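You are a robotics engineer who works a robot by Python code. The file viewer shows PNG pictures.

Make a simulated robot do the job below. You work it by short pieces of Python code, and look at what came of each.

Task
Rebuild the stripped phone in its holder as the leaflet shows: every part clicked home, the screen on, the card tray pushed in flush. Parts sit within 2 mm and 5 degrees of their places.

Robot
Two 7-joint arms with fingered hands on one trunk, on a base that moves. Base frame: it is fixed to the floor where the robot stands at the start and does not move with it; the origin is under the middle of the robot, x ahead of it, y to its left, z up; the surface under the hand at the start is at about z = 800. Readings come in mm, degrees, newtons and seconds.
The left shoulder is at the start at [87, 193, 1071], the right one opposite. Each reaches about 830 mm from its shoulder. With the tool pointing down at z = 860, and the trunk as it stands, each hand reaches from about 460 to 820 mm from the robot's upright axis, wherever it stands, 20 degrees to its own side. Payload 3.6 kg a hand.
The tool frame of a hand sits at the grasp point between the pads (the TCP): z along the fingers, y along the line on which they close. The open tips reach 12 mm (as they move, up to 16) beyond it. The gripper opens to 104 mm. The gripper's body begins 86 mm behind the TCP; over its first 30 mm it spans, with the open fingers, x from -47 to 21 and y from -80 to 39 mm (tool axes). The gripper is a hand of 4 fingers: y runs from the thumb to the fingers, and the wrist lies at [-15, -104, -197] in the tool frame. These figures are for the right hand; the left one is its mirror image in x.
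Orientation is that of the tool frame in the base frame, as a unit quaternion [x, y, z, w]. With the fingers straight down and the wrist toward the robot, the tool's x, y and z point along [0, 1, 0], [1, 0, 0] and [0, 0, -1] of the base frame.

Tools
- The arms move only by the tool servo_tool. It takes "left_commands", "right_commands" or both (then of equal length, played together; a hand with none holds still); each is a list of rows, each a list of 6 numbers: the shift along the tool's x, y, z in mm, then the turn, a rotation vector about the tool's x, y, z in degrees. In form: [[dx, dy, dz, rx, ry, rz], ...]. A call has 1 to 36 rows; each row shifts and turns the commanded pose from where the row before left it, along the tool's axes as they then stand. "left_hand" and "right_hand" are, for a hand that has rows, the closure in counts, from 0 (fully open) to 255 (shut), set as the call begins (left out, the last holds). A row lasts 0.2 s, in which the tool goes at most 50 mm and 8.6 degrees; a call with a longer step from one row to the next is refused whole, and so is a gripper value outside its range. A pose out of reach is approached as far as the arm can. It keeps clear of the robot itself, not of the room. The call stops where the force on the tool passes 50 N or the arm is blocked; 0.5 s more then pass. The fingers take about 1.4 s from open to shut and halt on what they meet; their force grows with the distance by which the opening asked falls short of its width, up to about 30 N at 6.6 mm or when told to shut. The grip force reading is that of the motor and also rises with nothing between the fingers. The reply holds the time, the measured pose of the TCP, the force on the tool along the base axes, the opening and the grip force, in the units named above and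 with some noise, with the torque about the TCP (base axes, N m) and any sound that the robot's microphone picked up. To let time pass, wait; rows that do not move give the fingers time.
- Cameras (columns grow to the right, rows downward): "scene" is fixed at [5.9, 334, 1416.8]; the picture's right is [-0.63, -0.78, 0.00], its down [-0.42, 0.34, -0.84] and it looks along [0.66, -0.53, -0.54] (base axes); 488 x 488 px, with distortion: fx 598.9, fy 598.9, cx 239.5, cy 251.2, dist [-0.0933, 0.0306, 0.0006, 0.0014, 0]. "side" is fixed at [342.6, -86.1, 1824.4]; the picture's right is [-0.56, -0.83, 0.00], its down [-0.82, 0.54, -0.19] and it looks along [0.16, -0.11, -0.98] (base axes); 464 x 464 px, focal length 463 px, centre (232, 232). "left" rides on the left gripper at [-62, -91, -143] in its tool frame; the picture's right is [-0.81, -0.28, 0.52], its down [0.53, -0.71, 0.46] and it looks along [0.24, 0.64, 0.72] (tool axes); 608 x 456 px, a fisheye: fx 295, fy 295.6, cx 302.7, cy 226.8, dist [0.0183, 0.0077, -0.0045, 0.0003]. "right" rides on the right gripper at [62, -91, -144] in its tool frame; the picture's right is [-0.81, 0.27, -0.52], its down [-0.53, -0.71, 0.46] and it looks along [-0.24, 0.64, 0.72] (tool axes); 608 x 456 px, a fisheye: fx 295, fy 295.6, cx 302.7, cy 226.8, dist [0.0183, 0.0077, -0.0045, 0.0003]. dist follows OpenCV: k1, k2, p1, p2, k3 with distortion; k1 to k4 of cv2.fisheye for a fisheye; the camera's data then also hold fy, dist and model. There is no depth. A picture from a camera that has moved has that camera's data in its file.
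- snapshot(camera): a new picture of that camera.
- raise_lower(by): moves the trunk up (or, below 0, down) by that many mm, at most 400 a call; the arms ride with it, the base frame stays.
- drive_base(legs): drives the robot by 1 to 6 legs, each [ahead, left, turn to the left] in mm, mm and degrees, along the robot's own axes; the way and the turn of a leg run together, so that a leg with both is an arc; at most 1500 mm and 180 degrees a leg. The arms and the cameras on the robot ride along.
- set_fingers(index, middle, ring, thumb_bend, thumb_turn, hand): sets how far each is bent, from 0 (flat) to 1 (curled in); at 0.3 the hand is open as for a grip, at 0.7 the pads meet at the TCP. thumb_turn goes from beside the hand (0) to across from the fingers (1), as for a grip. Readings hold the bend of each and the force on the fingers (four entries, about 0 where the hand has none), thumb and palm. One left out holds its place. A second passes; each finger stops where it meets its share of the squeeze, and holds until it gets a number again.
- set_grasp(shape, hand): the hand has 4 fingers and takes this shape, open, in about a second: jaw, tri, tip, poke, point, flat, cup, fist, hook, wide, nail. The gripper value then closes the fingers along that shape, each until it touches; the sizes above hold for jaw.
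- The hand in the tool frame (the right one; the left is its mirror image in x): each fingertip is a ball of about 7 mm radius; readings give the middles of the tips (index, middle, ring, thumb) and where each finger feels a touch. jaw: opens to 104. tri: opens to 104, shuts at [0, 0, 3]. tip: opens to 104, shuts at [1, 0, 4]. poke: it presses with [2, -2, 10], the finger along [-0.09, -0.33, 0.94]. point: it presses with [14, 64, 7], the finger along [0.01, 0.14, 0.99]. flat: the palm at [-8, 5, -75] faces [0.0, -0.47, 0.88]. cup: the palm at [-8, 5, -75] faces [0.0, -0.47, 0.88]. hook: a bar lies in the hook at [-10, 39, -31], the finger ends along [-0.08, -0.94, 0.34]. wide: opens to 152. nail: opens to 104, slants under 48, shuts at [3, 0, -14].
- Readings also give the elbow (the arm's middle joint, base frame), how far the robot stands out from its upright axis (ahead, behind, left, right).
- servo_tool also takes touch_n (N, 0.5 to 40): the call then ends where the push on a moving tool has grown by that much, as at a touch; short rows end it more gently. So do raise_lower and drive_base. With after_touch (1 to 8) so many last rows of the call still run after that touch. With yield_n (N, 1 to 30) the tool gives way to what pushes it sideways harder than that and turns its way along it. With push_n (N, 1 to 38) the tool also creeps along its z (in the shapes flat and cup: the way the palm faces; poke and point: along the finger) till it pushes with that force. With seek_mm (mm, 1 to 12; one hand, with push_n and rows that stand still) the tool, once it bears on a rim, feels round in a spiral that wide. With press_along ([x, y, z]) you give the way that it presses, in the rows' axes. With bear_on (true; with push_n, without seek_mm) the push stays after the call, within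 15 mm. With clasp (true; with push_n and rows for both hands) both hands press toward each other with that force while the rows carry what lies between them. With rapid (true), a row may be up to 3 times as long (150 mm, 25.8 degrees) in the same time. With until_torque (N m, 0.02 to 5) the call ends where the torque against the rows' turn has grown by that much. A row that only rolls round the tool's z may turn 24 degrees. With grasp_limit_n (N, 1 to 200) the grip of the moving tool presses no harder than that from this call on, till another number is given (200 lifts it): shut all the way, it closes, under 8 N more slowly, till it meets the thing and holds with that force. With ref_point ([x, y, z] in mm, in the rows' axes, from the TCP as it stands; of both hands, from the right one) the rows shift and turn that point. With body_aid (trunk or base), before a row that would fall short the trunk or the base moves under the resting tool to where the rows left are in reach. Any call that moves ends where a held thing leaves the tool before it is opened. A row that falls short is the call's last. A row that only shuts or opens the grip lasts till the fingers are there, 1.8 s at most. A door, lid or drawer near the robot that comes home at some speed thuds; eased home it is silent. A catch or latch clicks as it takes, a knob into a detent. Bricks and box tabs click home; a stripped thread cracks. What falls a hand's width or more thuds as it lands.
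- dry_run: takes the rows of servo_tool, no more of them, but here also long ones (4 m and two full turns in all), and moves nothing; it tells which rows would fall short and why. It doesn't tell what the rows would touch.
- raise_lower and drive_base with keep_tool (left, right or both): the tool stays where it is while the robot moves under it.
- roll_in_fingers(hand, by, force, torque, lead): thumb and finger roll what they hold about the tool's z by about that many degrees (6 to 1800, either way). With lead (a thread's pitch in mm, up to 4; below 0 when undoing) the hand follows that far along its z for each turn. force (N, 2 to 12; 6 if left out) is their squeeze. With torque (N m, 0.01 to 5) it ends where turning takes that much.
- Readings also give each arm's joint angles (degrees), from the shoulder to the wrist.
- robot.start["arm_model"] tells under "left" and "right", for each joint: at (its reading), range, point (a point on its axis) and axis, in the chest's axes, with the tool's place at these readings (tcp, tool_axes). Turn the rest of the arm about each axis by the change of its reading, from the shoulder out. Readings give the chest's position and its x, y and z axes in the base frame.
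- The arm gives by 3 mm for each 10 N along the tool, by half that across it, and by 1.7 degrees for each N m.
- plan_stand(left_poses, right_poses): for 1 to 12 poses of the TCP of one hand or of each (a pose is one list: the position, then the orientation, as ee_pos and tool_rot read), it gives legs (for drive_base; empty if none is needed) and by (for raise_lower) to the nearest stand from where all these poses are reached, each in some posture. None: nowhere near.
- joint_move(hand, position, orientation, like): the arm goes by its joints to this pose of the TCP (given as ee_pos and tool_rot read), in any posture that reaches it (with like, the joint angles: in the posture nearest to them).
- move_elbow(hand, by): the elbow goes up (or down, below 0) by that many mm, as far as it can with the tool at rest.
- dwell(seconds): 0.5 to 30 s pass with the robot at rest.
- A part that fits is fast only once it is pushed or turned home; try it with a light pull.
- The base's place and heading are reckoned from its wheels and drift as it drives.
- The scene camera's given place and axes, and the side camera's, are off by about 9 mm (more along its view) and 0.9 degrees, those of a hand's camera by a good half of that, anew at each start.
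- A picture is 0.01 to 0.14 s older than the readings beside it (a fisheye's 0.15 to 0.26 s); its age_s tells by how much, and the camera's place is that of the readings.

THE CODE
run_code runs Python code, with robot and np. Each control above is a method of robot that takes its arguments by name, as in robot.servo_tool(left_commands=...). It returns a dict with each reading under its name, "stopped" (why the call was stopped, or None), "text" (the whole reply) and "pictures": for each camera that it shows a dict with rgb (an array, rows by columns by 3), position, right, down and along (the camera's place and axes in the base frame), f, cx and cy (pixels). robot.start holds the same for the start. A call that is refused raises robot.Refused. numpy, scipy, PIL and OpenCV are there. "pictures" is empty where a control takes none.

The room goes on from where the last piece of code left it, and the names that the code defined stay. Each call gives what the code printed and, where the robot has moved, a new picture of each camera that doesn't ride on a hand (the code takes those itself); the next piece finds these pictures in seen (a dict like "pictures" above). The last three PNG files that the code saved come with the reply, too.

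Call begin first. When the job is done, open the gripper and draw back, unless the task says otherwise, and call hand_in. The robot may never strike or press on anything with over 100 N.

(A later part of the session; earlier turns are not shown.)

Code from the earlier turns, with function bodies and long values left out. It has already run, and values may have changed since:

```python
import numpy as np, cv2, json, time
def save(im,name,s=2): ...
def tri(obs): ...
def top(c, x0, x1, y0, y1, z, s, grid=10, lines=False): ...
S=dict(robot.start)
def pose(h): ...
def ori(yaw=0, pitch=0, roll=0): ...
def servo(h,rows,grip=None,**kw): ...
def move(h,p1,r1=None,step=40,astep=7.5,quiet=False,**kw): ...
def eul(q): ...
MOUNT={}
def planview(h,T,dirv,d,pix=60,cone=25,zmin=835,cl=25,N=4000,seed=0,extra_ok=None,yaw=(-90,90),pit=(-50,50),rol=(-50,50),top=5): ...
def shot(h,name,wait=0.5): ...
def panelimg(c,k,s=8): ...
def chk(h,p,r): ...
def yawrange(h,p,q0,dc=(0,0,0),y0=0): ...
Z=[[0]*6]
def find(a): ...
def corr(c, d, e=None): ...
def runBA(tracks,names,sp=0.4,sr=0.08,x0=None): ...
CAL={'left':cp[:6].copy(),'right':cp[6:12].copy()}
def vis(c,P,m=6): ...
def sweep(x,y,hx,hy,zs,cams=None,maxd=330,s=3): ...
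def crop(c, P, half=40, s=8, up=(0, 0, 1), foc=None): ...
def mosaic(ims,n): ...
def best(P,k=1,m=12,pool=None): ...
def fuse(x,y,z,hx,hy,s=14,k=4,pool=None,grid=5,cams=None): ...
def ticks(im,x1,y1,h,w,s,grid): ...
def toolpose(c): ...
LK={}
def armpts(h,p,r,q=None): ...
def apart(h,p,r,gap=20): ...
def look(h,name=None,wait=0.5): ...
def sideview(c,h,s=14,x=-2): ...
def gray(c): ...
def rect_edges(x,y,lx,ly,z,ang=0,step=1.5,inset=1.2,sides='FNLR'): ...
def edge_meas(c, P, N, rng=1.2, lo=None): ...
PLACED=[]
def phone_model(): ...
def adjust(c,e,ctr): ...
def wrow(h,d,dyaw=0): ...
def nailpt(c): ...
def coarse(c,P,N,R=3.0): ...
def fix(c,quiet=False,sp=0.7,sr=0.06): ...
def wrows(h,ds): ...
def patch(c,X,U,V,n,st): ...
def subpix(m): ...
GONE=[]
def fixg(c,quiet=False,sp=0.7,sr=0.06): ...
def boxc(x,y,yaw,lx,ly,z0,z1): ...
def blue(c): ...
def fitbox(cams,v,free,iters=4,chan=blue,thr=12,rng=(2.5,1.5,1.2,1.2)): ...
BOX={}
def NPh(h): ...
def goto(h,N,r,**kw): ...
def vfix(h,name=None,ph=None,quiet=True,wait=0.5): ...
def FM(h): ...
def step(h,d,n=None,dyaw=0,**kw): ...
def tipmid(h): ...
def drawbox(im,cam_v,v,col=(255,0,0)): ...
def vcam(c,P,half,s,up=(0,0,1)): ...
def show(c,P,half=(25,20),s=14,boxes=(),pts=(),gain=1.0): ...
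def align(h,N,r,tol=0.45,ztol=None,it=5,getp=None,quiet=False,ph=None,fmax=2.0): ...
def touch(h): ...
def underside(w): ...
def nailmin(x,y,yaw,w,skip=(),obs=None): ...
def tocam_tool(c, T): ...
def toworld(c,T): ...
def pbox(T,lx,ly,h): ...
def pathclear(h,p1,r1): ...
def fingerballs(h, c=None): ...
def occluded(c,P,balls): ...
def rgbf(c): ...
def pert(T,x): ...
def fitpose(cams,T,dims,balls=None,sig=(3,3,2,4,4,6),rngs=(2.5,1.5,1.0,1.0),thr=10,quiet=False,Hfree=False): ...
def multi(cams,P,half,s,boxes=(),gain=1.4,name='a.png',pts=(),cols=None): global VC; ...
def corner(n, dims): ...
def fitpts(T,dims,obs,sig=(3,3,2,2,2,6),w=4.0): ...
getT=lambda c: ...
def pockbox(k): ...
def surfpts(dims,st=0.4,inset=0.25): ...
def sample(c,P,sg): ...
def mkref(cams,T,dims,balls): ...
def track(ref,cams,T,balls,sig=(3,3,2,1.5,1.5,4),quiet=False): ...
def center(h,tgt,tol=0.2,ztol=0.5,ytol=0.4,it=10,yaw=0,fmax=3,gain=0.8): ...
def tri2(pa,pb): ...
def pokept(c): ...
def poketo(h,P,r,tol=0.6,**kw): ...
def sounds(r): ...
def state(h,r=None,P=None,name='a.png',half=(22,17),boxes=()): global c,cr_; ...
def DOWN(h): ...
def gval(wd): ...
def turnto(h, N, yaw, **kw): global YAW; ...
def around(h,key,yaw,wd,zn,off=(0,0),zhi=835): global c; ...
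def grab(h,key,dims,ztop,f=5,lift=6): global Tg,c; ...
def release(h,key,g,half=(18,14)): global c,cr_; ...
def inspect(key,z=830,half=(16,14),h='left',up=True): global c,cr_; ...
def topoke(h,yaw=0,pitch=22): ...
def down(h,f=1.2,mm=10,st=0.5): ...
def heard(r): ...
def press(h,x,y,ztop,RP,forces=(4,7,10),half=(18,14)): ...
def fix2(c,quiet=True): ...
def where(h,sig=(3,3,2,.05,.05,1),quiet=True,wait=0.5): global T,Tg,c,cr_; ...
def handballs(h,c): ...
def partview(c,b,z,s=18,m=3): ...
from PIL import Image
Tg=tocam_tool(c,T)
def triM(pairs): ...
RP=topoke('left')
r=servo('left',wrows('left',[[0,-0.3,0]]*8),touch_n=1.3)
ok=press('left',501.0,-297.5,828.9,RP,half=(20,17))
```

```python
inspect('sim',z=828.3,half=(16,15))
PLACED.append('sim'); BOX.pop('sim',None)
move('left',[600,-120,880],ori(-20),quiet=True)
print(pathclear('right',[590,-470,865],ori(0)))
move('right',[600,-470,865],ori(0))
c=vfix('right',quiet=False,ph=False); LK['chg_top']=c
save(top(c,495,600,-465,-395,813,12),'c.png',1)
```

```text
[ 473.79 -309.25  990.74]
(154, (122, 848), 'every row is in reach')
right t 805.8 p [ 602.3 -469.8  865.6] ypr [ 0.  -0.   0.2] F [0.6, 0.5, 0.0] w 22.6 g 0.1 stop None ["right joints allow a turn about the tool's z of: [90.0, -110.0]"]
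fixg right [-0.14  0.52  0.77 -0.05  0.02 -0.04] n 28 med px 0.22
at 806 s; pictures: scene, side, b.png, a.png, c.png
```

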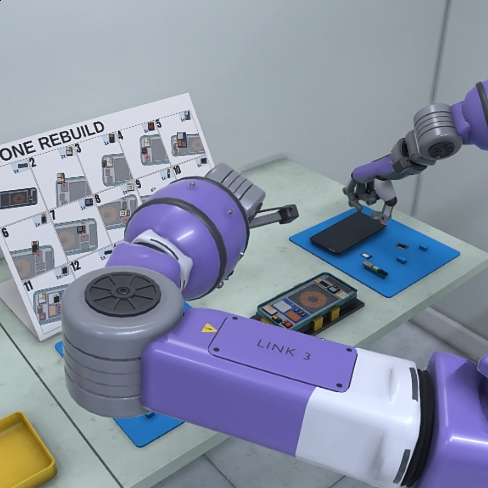

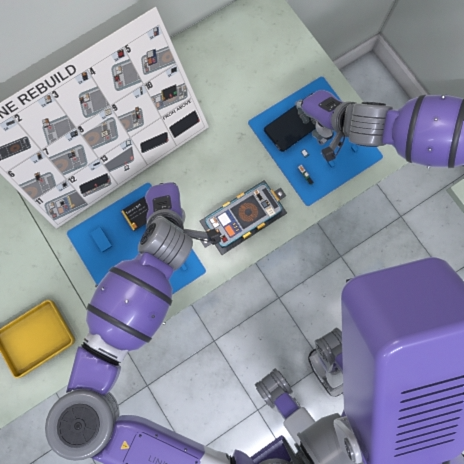

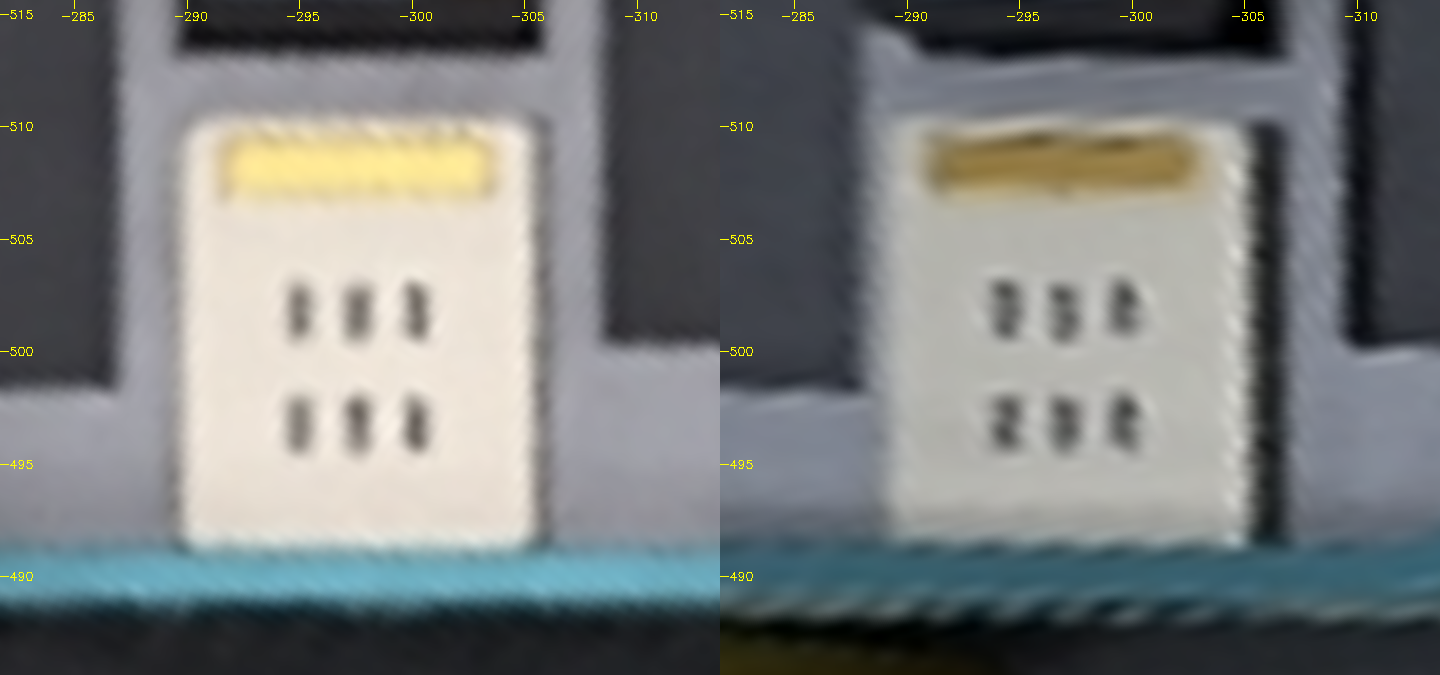

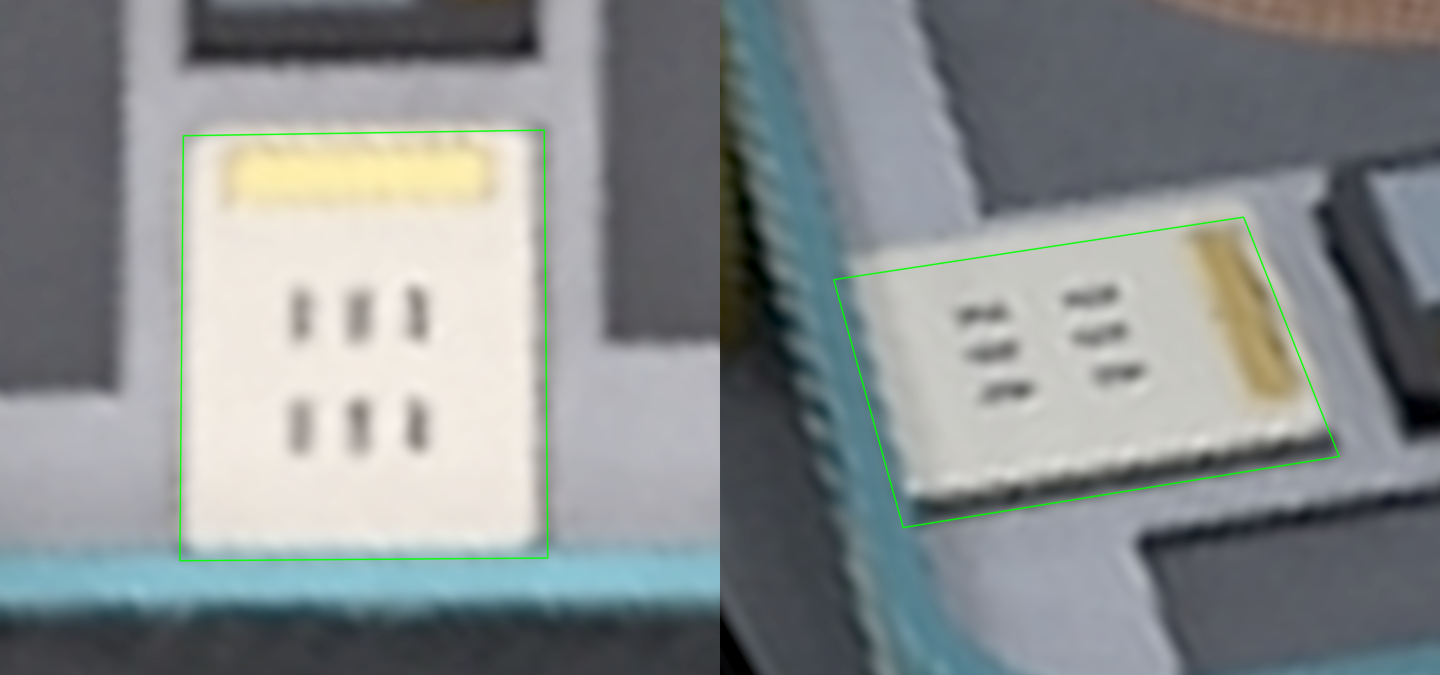

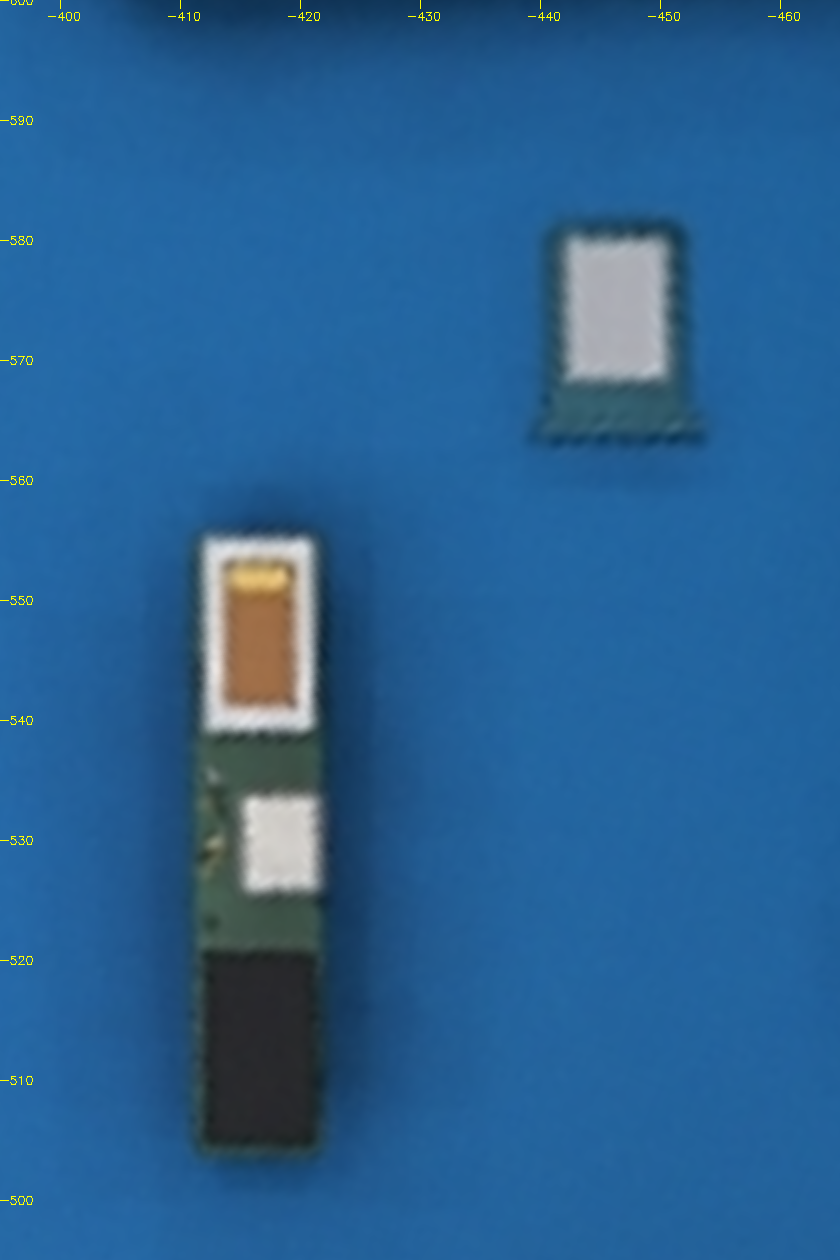

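```python
ctop=c
move('right',[640,-480,900],ori(54,26,-20),quiet=True)
c1=vfix('right',quiet=False,ph=False); print(c1['position'])
move('right',[610,-450,885],ori(60,34,-30),quiet=True)
c2=vfix('right',quiet=False,ph=False); print(c2['position'])
vb=np.array([529.55,-416.65,0.1,52,11,811.3,813.0])
ims=[show(x,[529.5,-416.6,812],(34,17),20,[(boxc(*vb),(255,0,0))],gain=1.4) for x in (c1,c2)]
save(np.vstack(ims),'a.png',1)
```

```text
fixg right [ 0.32  0.05 -0.39  0.   -0.04  0.04] n 21 med px 0.13
[ 468.63 -528.32  963.55]
fixg right [-0.85  0.46 -0.16  0.03 -0.08 -0.08] n 18 med px 0.33
[ 432.25 -503.26  910.28]
at 810 s; pictures: scene, side, a.png
```

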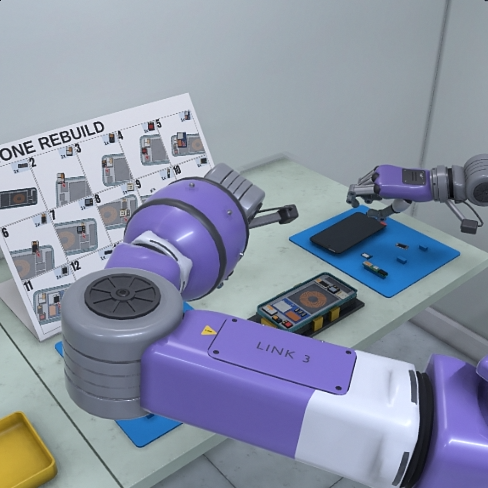

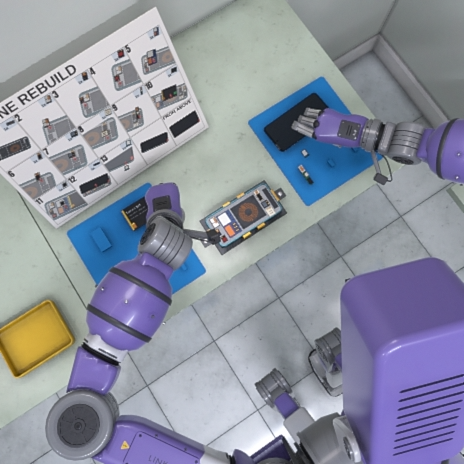

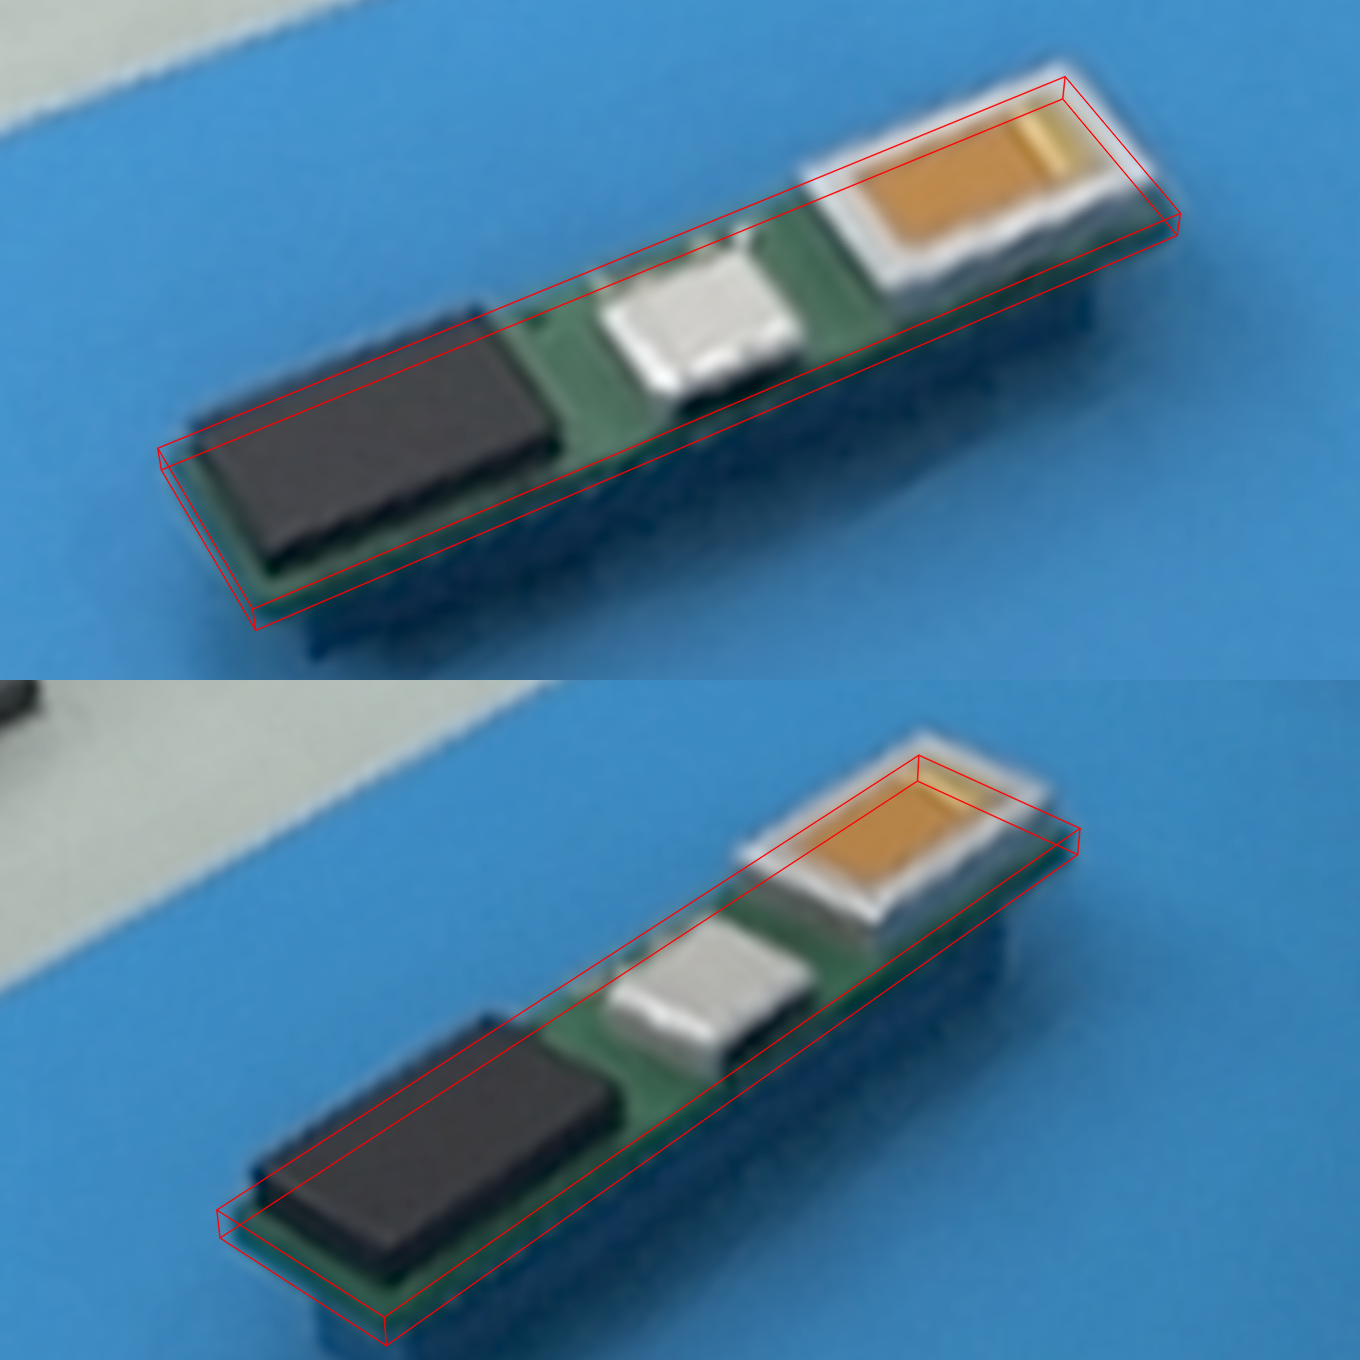

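```python
v1,v2=[vcam(x,[529.5,-416.6,812],(34,17),20) for x in (c1,c2)]
for nm,a,b in [('usb FL',(738,250),(705,916)),('usb FR',(806,327),(818,975)),('usb NR',(665,398),(712,1043)),('usb NL',(597,315),(604,993)),
               ('silver FL',(1062,58),(925,728)),('silver NL',(795,168),(733,853)),('silver NR',(893,292),(877,920)),('silver FR',(1163,172),(1057,788)),
               ('black NL',(187,420),(250,1168)),('black FL',(478,303),(487,1012)),('black NR',(272,550),(388,1248)),('pcb NR',(255,600),(388,1308)),('dot',(535,320),(600,985))]:
    print(nm,tri([(v1,np.array(a,float)),(v2,np.array([b[0],b[1]-680.]))]))
ims=[top(x,500,560,-428,-405,815.3,18) for x in (ctop,c1,c2)]
save(np.hstack(ims),'a.png',1)
```

```text
usb FL (array([ 533.54, -414.94,  815.26]), [4.919385805999236, 4.872251124329229])
usb FR (array([ 534.24, -421.23,  814.72]), [6.527186501406599, 6.471691799378117])
usb NR (array([ 525.72, -422.02,  815.47]), [0.04734498491451975, 0.04781545917042632])
usb NL (array([ 525.36, -415.48,  815.3 ]), [3.1377235689596255, 3.162676168196703])
silver FL (array([ 554.56, -412.12,  815.68]), [1.5066269794963092, 1.43073137426637])
silver NL (array([ 538.7 , -412.  ,  815.41]), [1.558017281679785, 1.525379914573073])
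silver NR (array([ 538.76, -421.58,  815.59]), [0.37517339160018015, 0.36846022289391334])
silver FR (array([ 555.09, -420.82,  815.18]), [1.1661203614890572, 1.1089784656179105])
black NL (array([ 505.01, -412.02,  815.08]), [1.5568053221572298, 1.6415222412504529])
black FL (array([ 520.62, -412.01,  815.15]), [0.853347868567739, 0.8679211227768115])
black NR (array([ 505.31, -420.91,  815.07]), [1.653559250201989, 1.750624348307181])
pcb NR (array([ 503.79, -422.17,  813.41]), [1.4980604870744254, 1.5929527000199502])
dot (array([ 520.58, -419.16,  820.69]), [8.948215288962736, 9.123705516170649])
at 810 s; pictures: a.png
```

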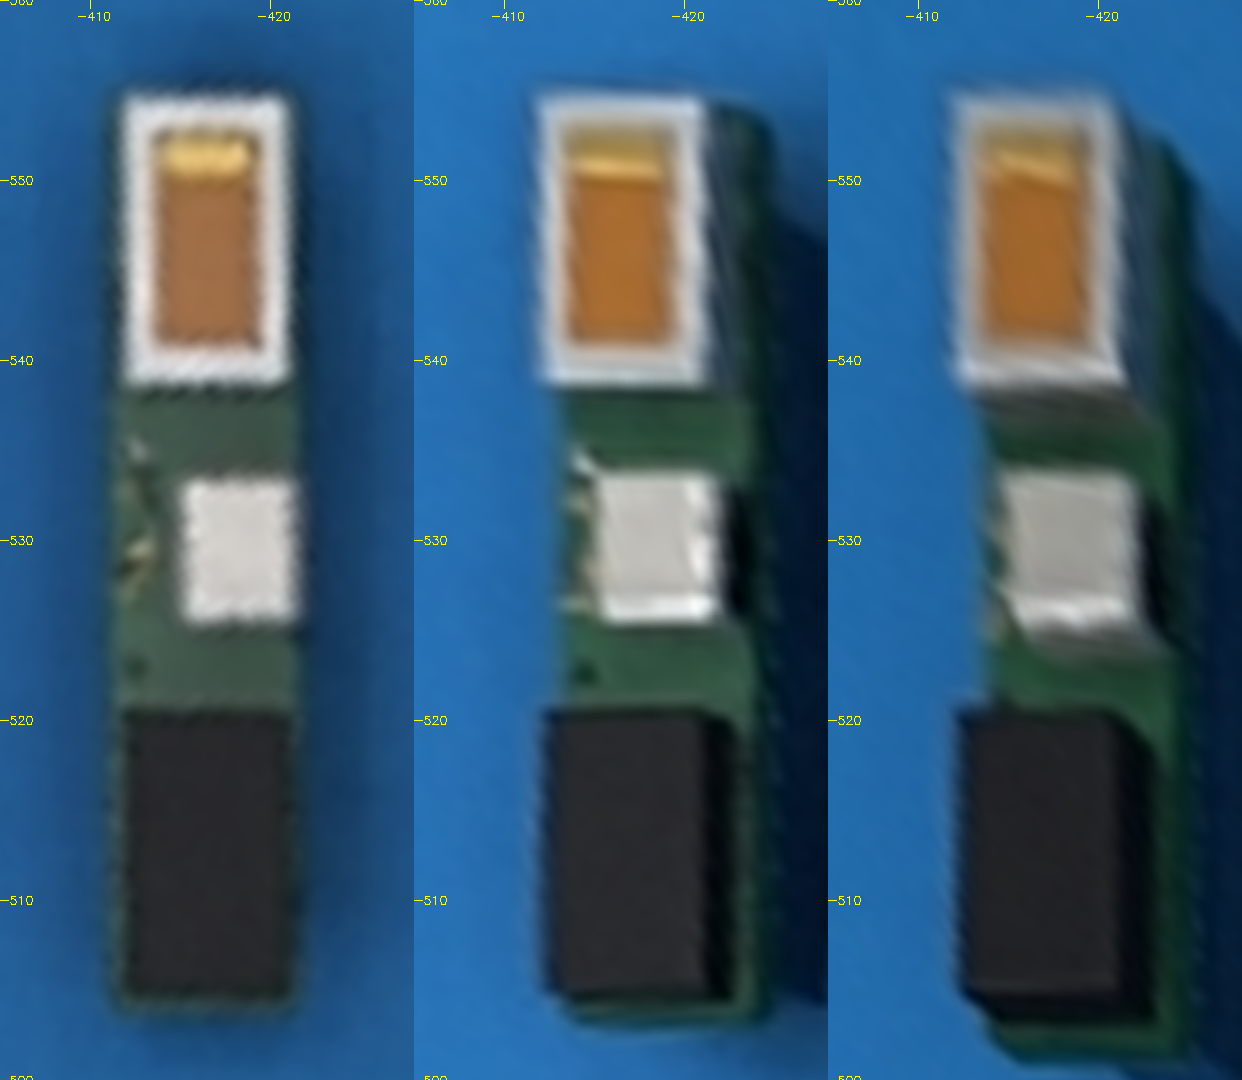

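```python
save(np.hstack([top(x,440,720,-620,-340,803.3,3,grid=20) for x in (ctop,c1)]),'a.png',1)
print(MOUNT, CAL)
```

```text
{'left': (array([ -61.14,  -83.03, -141.92]), array([[-0.81,  0.53,  0.23],
       [-0.28, -0.71,  0.64],
       [ 0.51,  0.46,  0.73]])), 'right': (array([  62.33,  -97.23, -147.41]), array([[-0.81, -0.53, -0.25],
       [ 0.27, -0.71,  0.65],
       [-0.52,  0.45,  0.72]]))} {'left': array([-2.78, -4.83,  5.97,  0.08,  0.73,  0.07]), 'right': array([ 0.79,  2.3 , -6.35,  0.06,  0.19, -0.12])}
at 810 s; pictures: a.png
```

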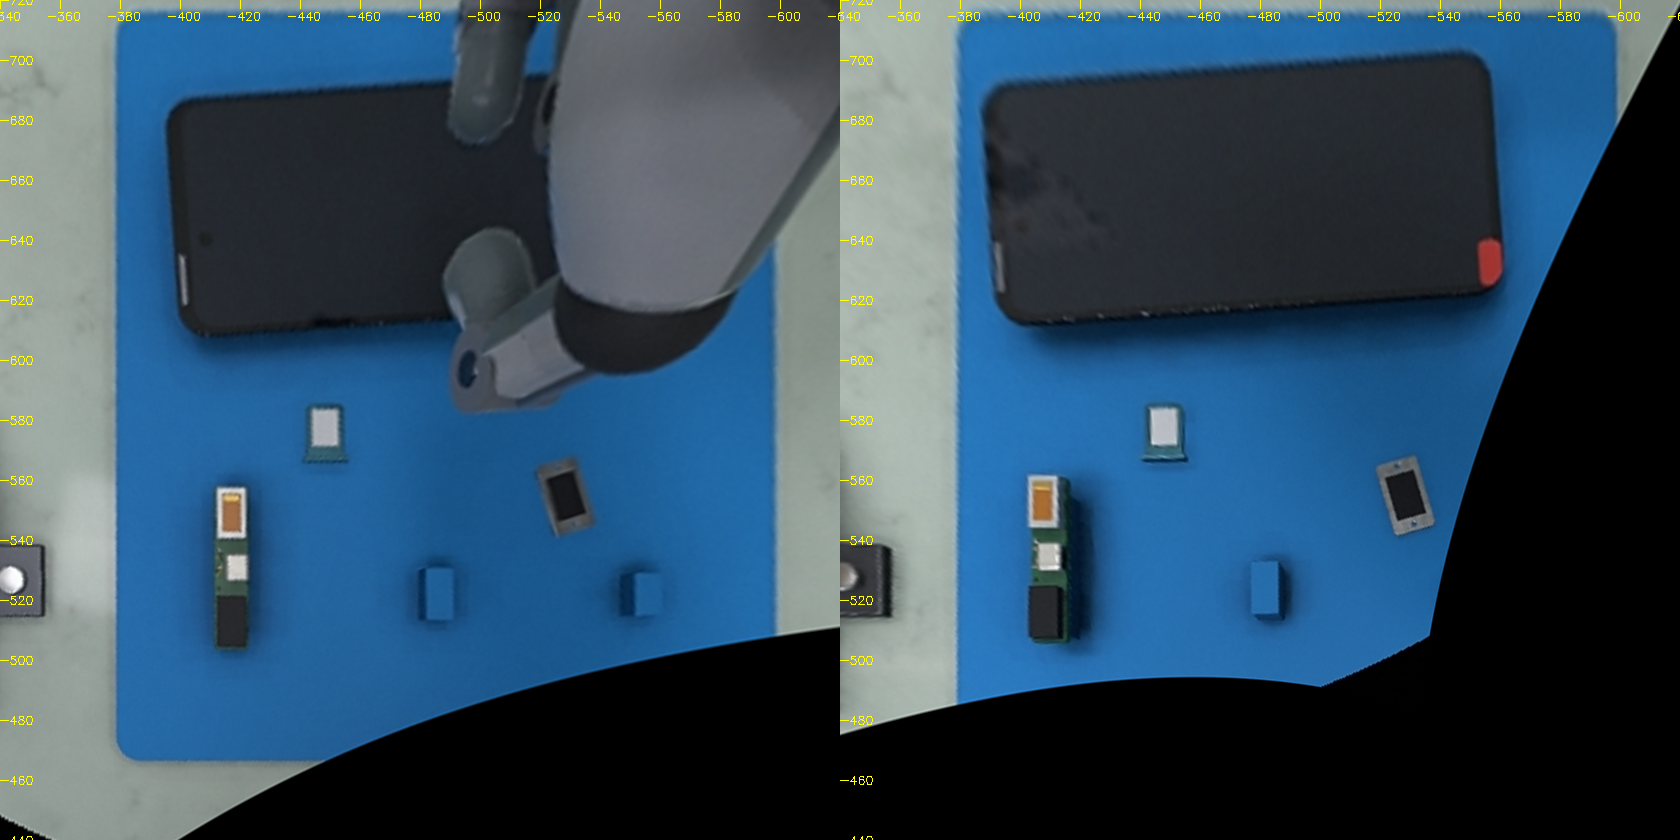

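```python
q0=np.array(S['right_joint angles'])
for p in [(488,-455,800),(529,-416,806),(526,-314,826)]:
    print(p,yawrange('right',p,q0,y0=60))
print(pathclear('right',[488,-455,835],ori(90)))
```

```text
(488, -455, 800) ([-105, 200], array([-10., 129.,  10., 108., -14.,  22., 100.]))
(529, -416, 806) ([40, 145], array([-17., 136.,  20., 101., -14.,  22., 107.]))
(526, -314, 826) ([-25, 120], array([-22., 141.,  34., 107., 130., -18., -28.]))
(229, (186, 821), 'every row is in reach')
at 810 s; pictures: scene, side
```

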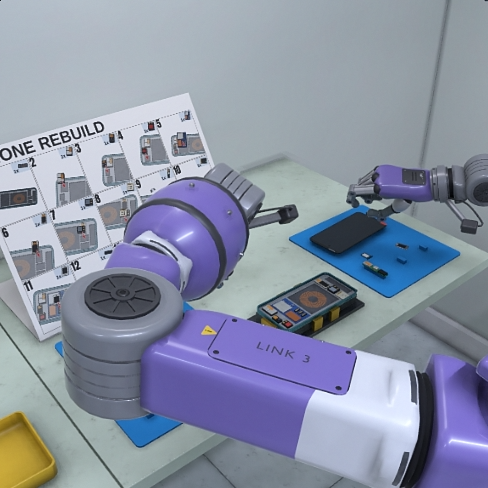

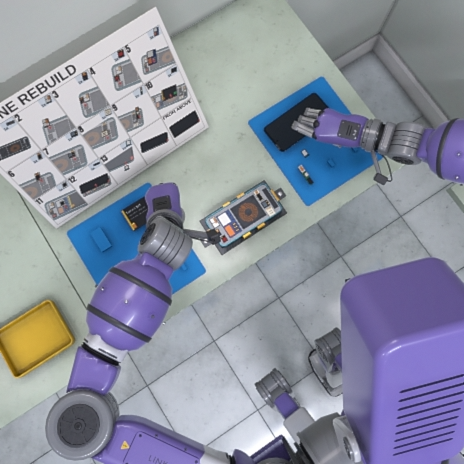

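```python
servo('right',Z*2,grip=gval(16),grasp_limit_n=5)
goto('right',[488,-455,850],ori(90))
goto('right',[488,-455,818],ori(90),quiet=True)
print(S['right_joint angles'])
c=vfix('right',quiet=False,ph=False); print(nailpt(c),eul(c['tr']))
Image.fromarray(c['rgb']).resize((1216,912)).save('a.png')
okf=apart('right',[526,-314,826],ori(90),gap=30)
res=planview('left',[526,-314,828],[0.55,-0.45,-0.7],165,pix=50,cone=18,zmin=845,extra_ok=okf,N=5000,top=4)
```

```text
right t 813.5 p [ 488.8 -452.9  843.1] ypr [90.   0.1  0. ] F [1.2, 1.3, 0.6] w 16.0 g 0.0 stop None ["right joints allow a turn about the tool's z of: [210.0, -300.0]"]
[-14.8, 142.9, 5.9, 93.0, 8.2, 48.8, 61.9]
fixg failed 2
[ 489.12 -455.9   819.  ] [90.02  0.23  0.09]
[ 599.42 -202.57  888.01] [-30.  27.  23.] [549. 192.] 1 [ 129.   27. -106.  116.   16.  -74.   77.]
[ 607.59 -213.    901.12] [-39.  17.  34.] [539. 160.] 6 [ 135.   21. -108.  110.   28.  -72.   62.]
[ 594.41 -207.21  909.37] [-33.  24.  35.] [553. 180.] 7 [ 135.   20. -109.  115.   23.  -83.   72.]
[ 605.11 -214.83  905.73] [-46.  24.  38.] [535. 154.] 3 [ 132.   25. -108.  115.   14.  -71.   65.]
at 815 s; pictures: scene, side, a.png
```

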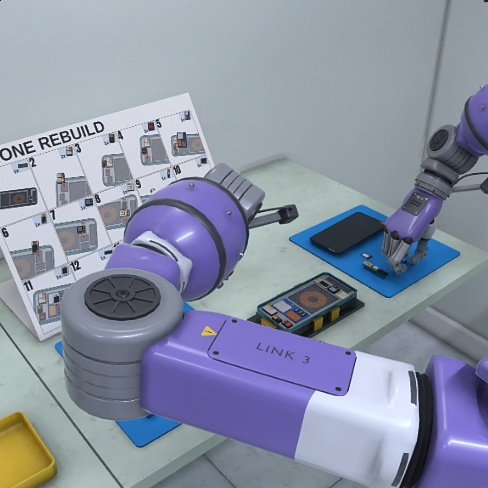

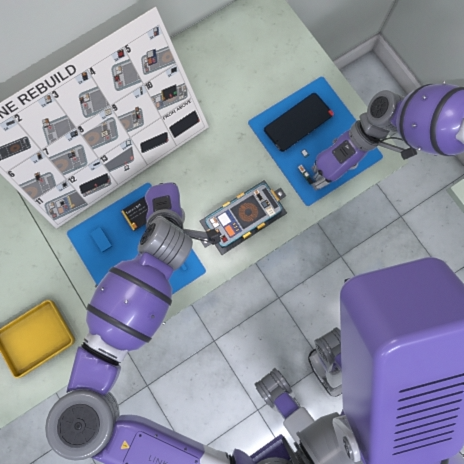

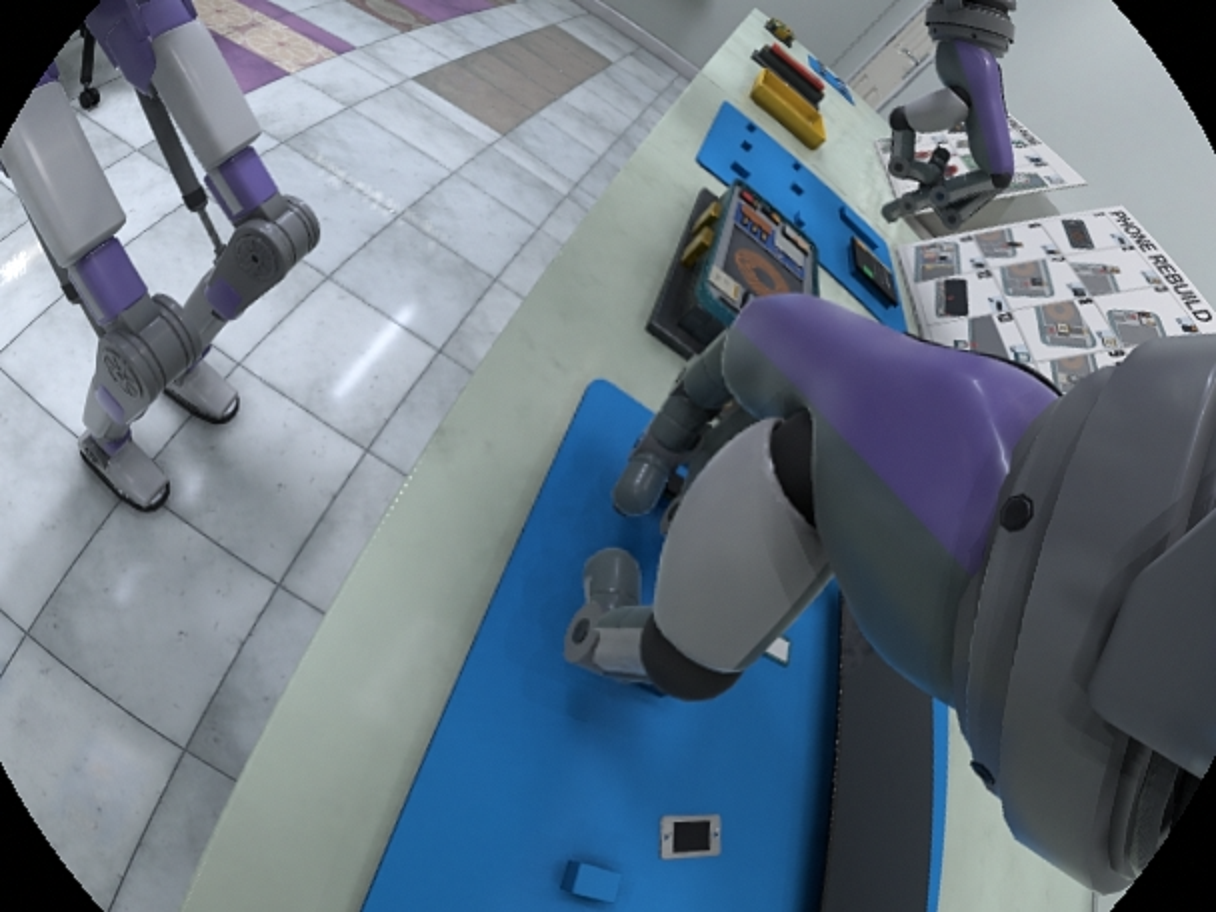

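```python
pO,rO=np.array([602,-205,890.]),ori(-32,25,25)
print(pathclear('left',pO,rO)); move('left',pO,rO,quiet=True)
goto('right',[488,-455,808],ori(90),quiet=True)
r=down('right',1.0,mm=8,st=0.4); print(r['stopped'])
def meanlook(h,n=4):
    cs=[look(h,wait=0.5 if i==0 else 0) for i in range(n)]
    return np.mean([nailpt(x) for x in cs],0),np.std([nailpt(x) for x in cs],0),cs[-1]
m,sd,c=meanlook('right',5); print(m,sd,FM('right'),S['right_finger forces'],touch('right'),S['right_fingertips'])
cl=vfix('left',ph=True,quiet=False)
B=fingerballs('right',c)
pts=[c['tp']+c['tr'].apply(t) for t in np.array(S['right_fingertips'])[[0,3]]]+[nailpt(c)]
multi([c,cl],nailpt(c)+[0,0,4],(30,22),13,pts=pts)
```

```text
(146, (101, 853), 'every row is in reach')
stopped in row 14 (right hand): the force on the tool changed by as much as was asked; the commanded pose now lies on the row's line, as far along as the tool got
[ 486.44 -454.59  802.98] [0. 0. 0.] [-0.36  0.12  0.05] [0.3, 0.1, 0.1, 0.0, 0.0, 0.0] [] [[3.2, 16.0, -12.8], [-8.5, -3.4, -46.3], [-25.2, -8.0, -54.2], [3.0, -15.9, -14.8]]
fix left [-0.15 -0.35  0.42  0.03  0.02  0.42] n 201 93 mad 0.028
at 821 s; pictures: scene, side, a.png
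```

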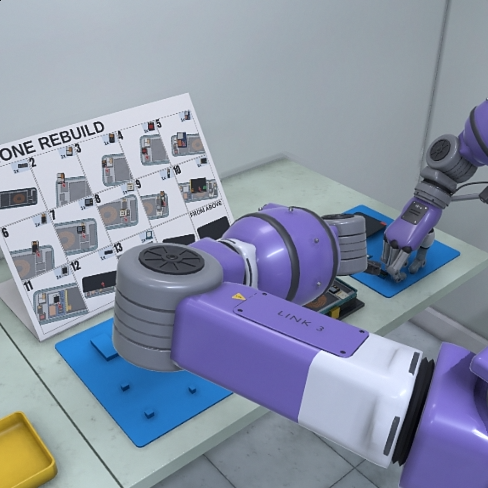

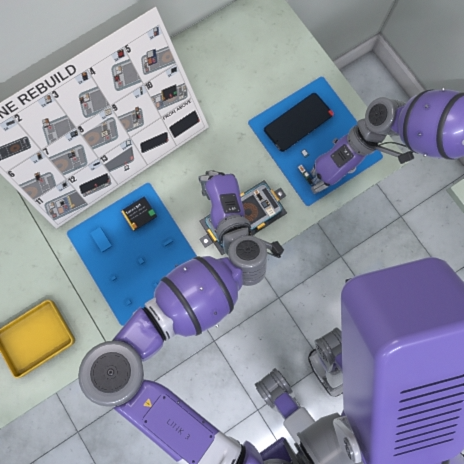

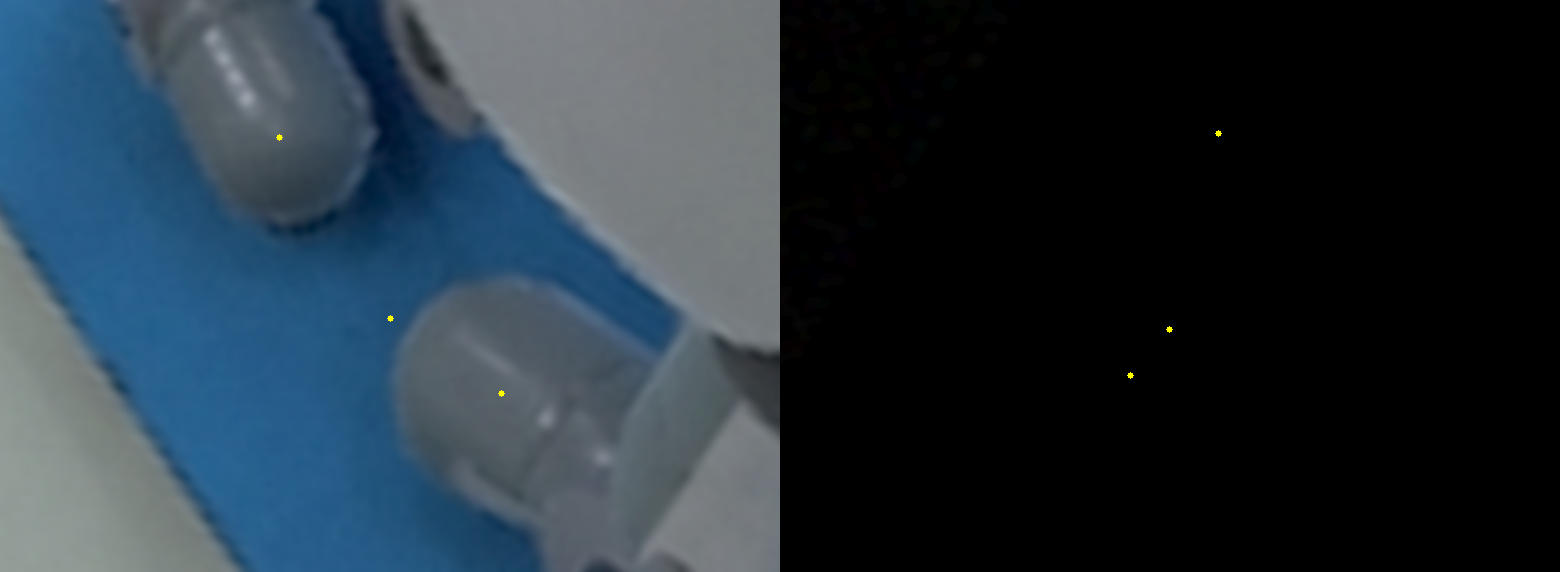

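```python
def meanlook(h,n=4):
    cs=[look(h,wait=0.5) for i in range(n)]
    return np.mean([nailpt(x) for x in cs],0),np.std([nailpt(x) for x in cs],0),cs[-1]
m,sd,c=meanlook('right',5); print(m,sd,FM('right'),S['right_finger forces'])
step('right',[0,0,30])
BOX['chg']=np.array([529.55,-416.7,0.1,52,11,811.3,813.3])
GONE.append(np.array([529.5,-416.7,30]))
goto('right',[529.5,-416.7,830],ori(90),quiet=True)
pO2=np.array([615,-285,890.])
print(pathclear('left',pO2,ori(-35,25,25)))
c=vfix('right',quiet=False,ph=False); print(nailpt(c))
save(show(c,[529.5,-416.7,813],(36,28),12,[(boxc(*BOX['chg']),(255,0,0))],gain=1.3),'a.png',1)
```

```text
[ 486.44 -454.57  803.  ] [0. 0. 0.] [ 0.44  0.11 -0.15] [0.2, 0.0, 0.0, 0.0, 0.0, 0.0]
(51, (127, 853), 'every row is in reach')
fixg failed 5
[ 526.94 -417.1   830.31]
at 826 s; pictures: scene, side, a.png
```

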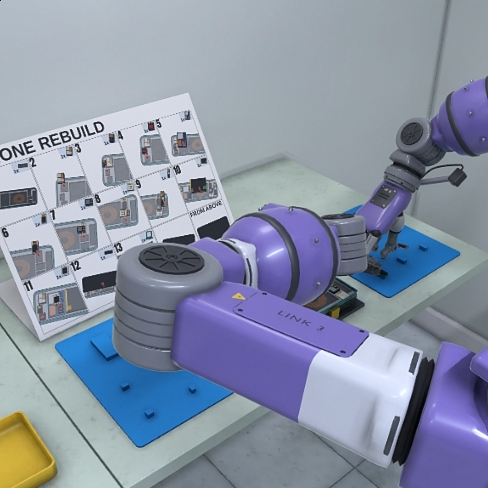

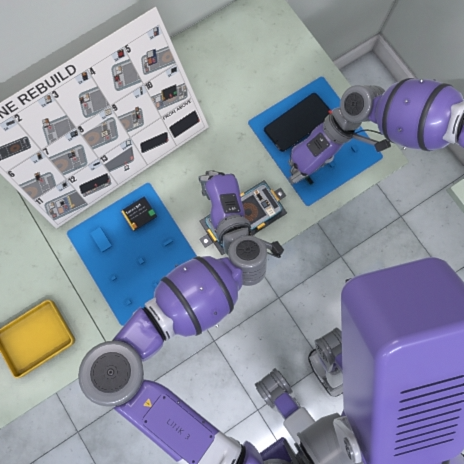

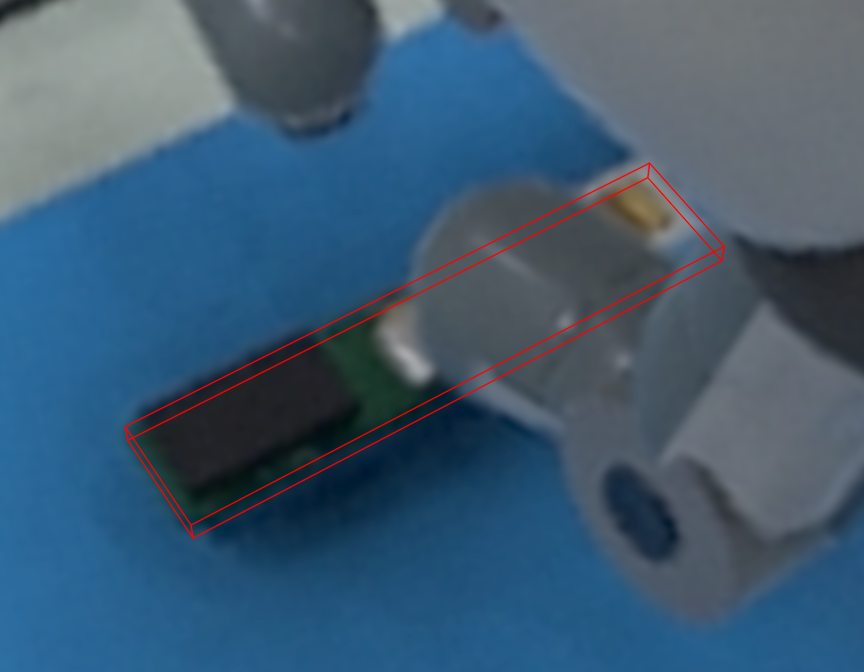

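```python
move('left',pO2,ori(-35,25,25),quiet=True)
goto('right',[529.5,-416.7,821],ori(90.1),quiet=True)
c=align('right',[529.5,-416.7,818],ori(90.1),tol=0.6,it=2,ph=False)
c=align('right',[529.5,-416.7,811.5],ori(90.1),tol=0.6,ztol=0.35,ph=False)
cl=vfix('left',ph=True,quiet=False)
pts=[c['tp']+c['tr'].apply(t) for t in np.array(S['right_fingertips'])[[0,3]]]
multi([c,cl],[529.5,-416.7,814],(32,24),12.3,[(boxc(*BOX['chg']),(255,0,0))],pts=pts)
```

```text
fixg failed 6
fixg failed 3
fixg failed 3
align right 2 at [ 529.24 -416.29  818.35] err [ 0.26 -0.41 -0.35] ypr [90.09 -0.24  0.28] F [ 0.54 -0.11  0.07]
fixg failed 3
fixg failed 3
fixg failed 4
fixg failed 4
fixg failed 4
fixg failed 4
align right 5 at [ 529.29 -415.56  810.89] err [ 0.21 -1.14  0.61] ypr [90.02  0.19 -0.  ] F [-0.09  0.28  0.01]
fix left [ 1.14 -0.18 -0.05 -0.01 -0.05  0.41] n 122 53 mad 0.025
at 838 s; pictures: scene, side, a.png
```

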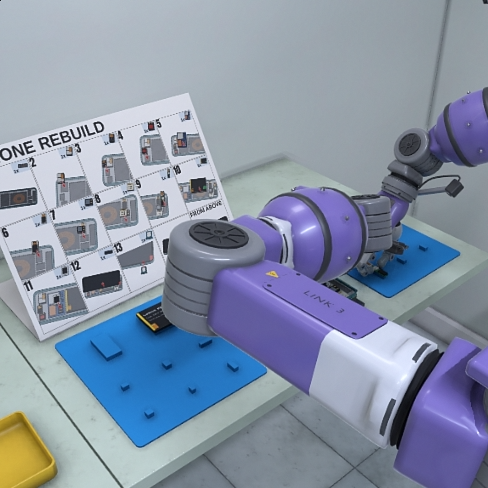

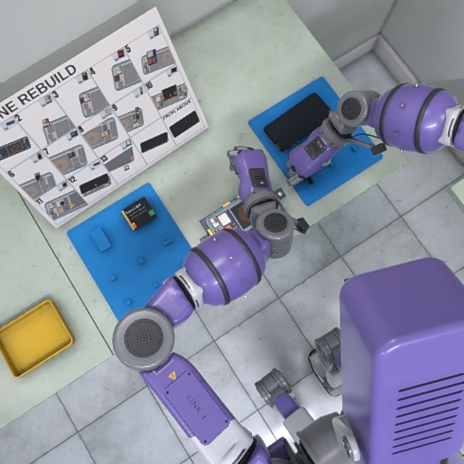

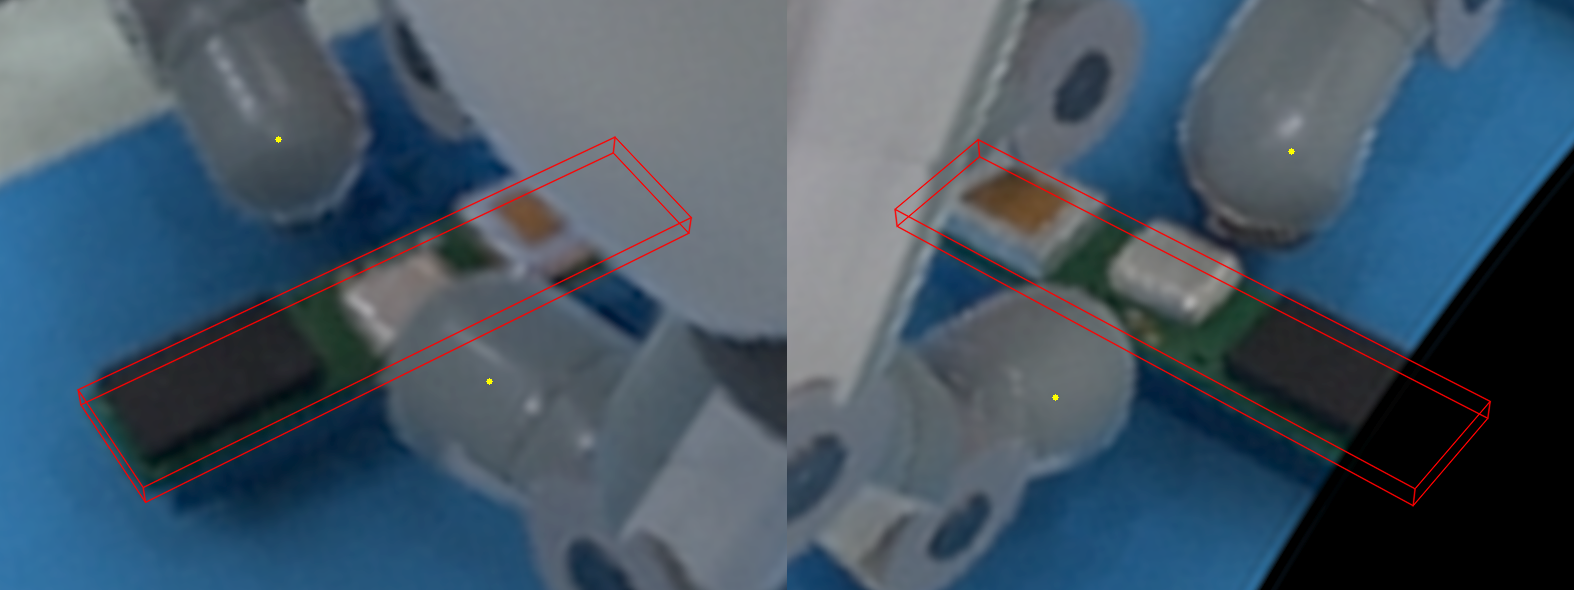

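```python
DC=(52,11,2.0)
grab('right','chg',DC,813.3); print(Tg[0])
cl=vfix('left',ph=True); T=toworld(c,Tg)
multi([c,cl],T[0],(32,24),12.3,[(pbox(T,*DC),(255,0,0))],name='b.png')
```

```text
right t 839.8 p [ 533.7 -417.1  805.4] ypr [89.9  0.2  0. ] F [1.7, 0.0, 0.6] w 6.8 g 4.7 stop None 
fixg failed 4
[[3.3, 9.2, -14.0], [-7.6, -2.3, -57.1], [-24.4, -4.5, -64.0], [3.1, -12.9, -15.6]] [3.6, 0.0, 0.1, 0.1, 4.0, 0.0] ['right_touch: [[0.0, 4.3, -8.7], -, -, [0.7, -8.0, -9.3]]']
fixg failed 4
6.6 [3.6, 0.0, 0.0, 0.0, 3.9, 0.0] ['right_touch: [[-0.1, 3.2, -7.7], -, -, [0.1, -7.7, -7.9]]'] []
[ 3.44 -1.85 -7.97]
at 842 s; pictures: scene, side, a.png, b.png
```

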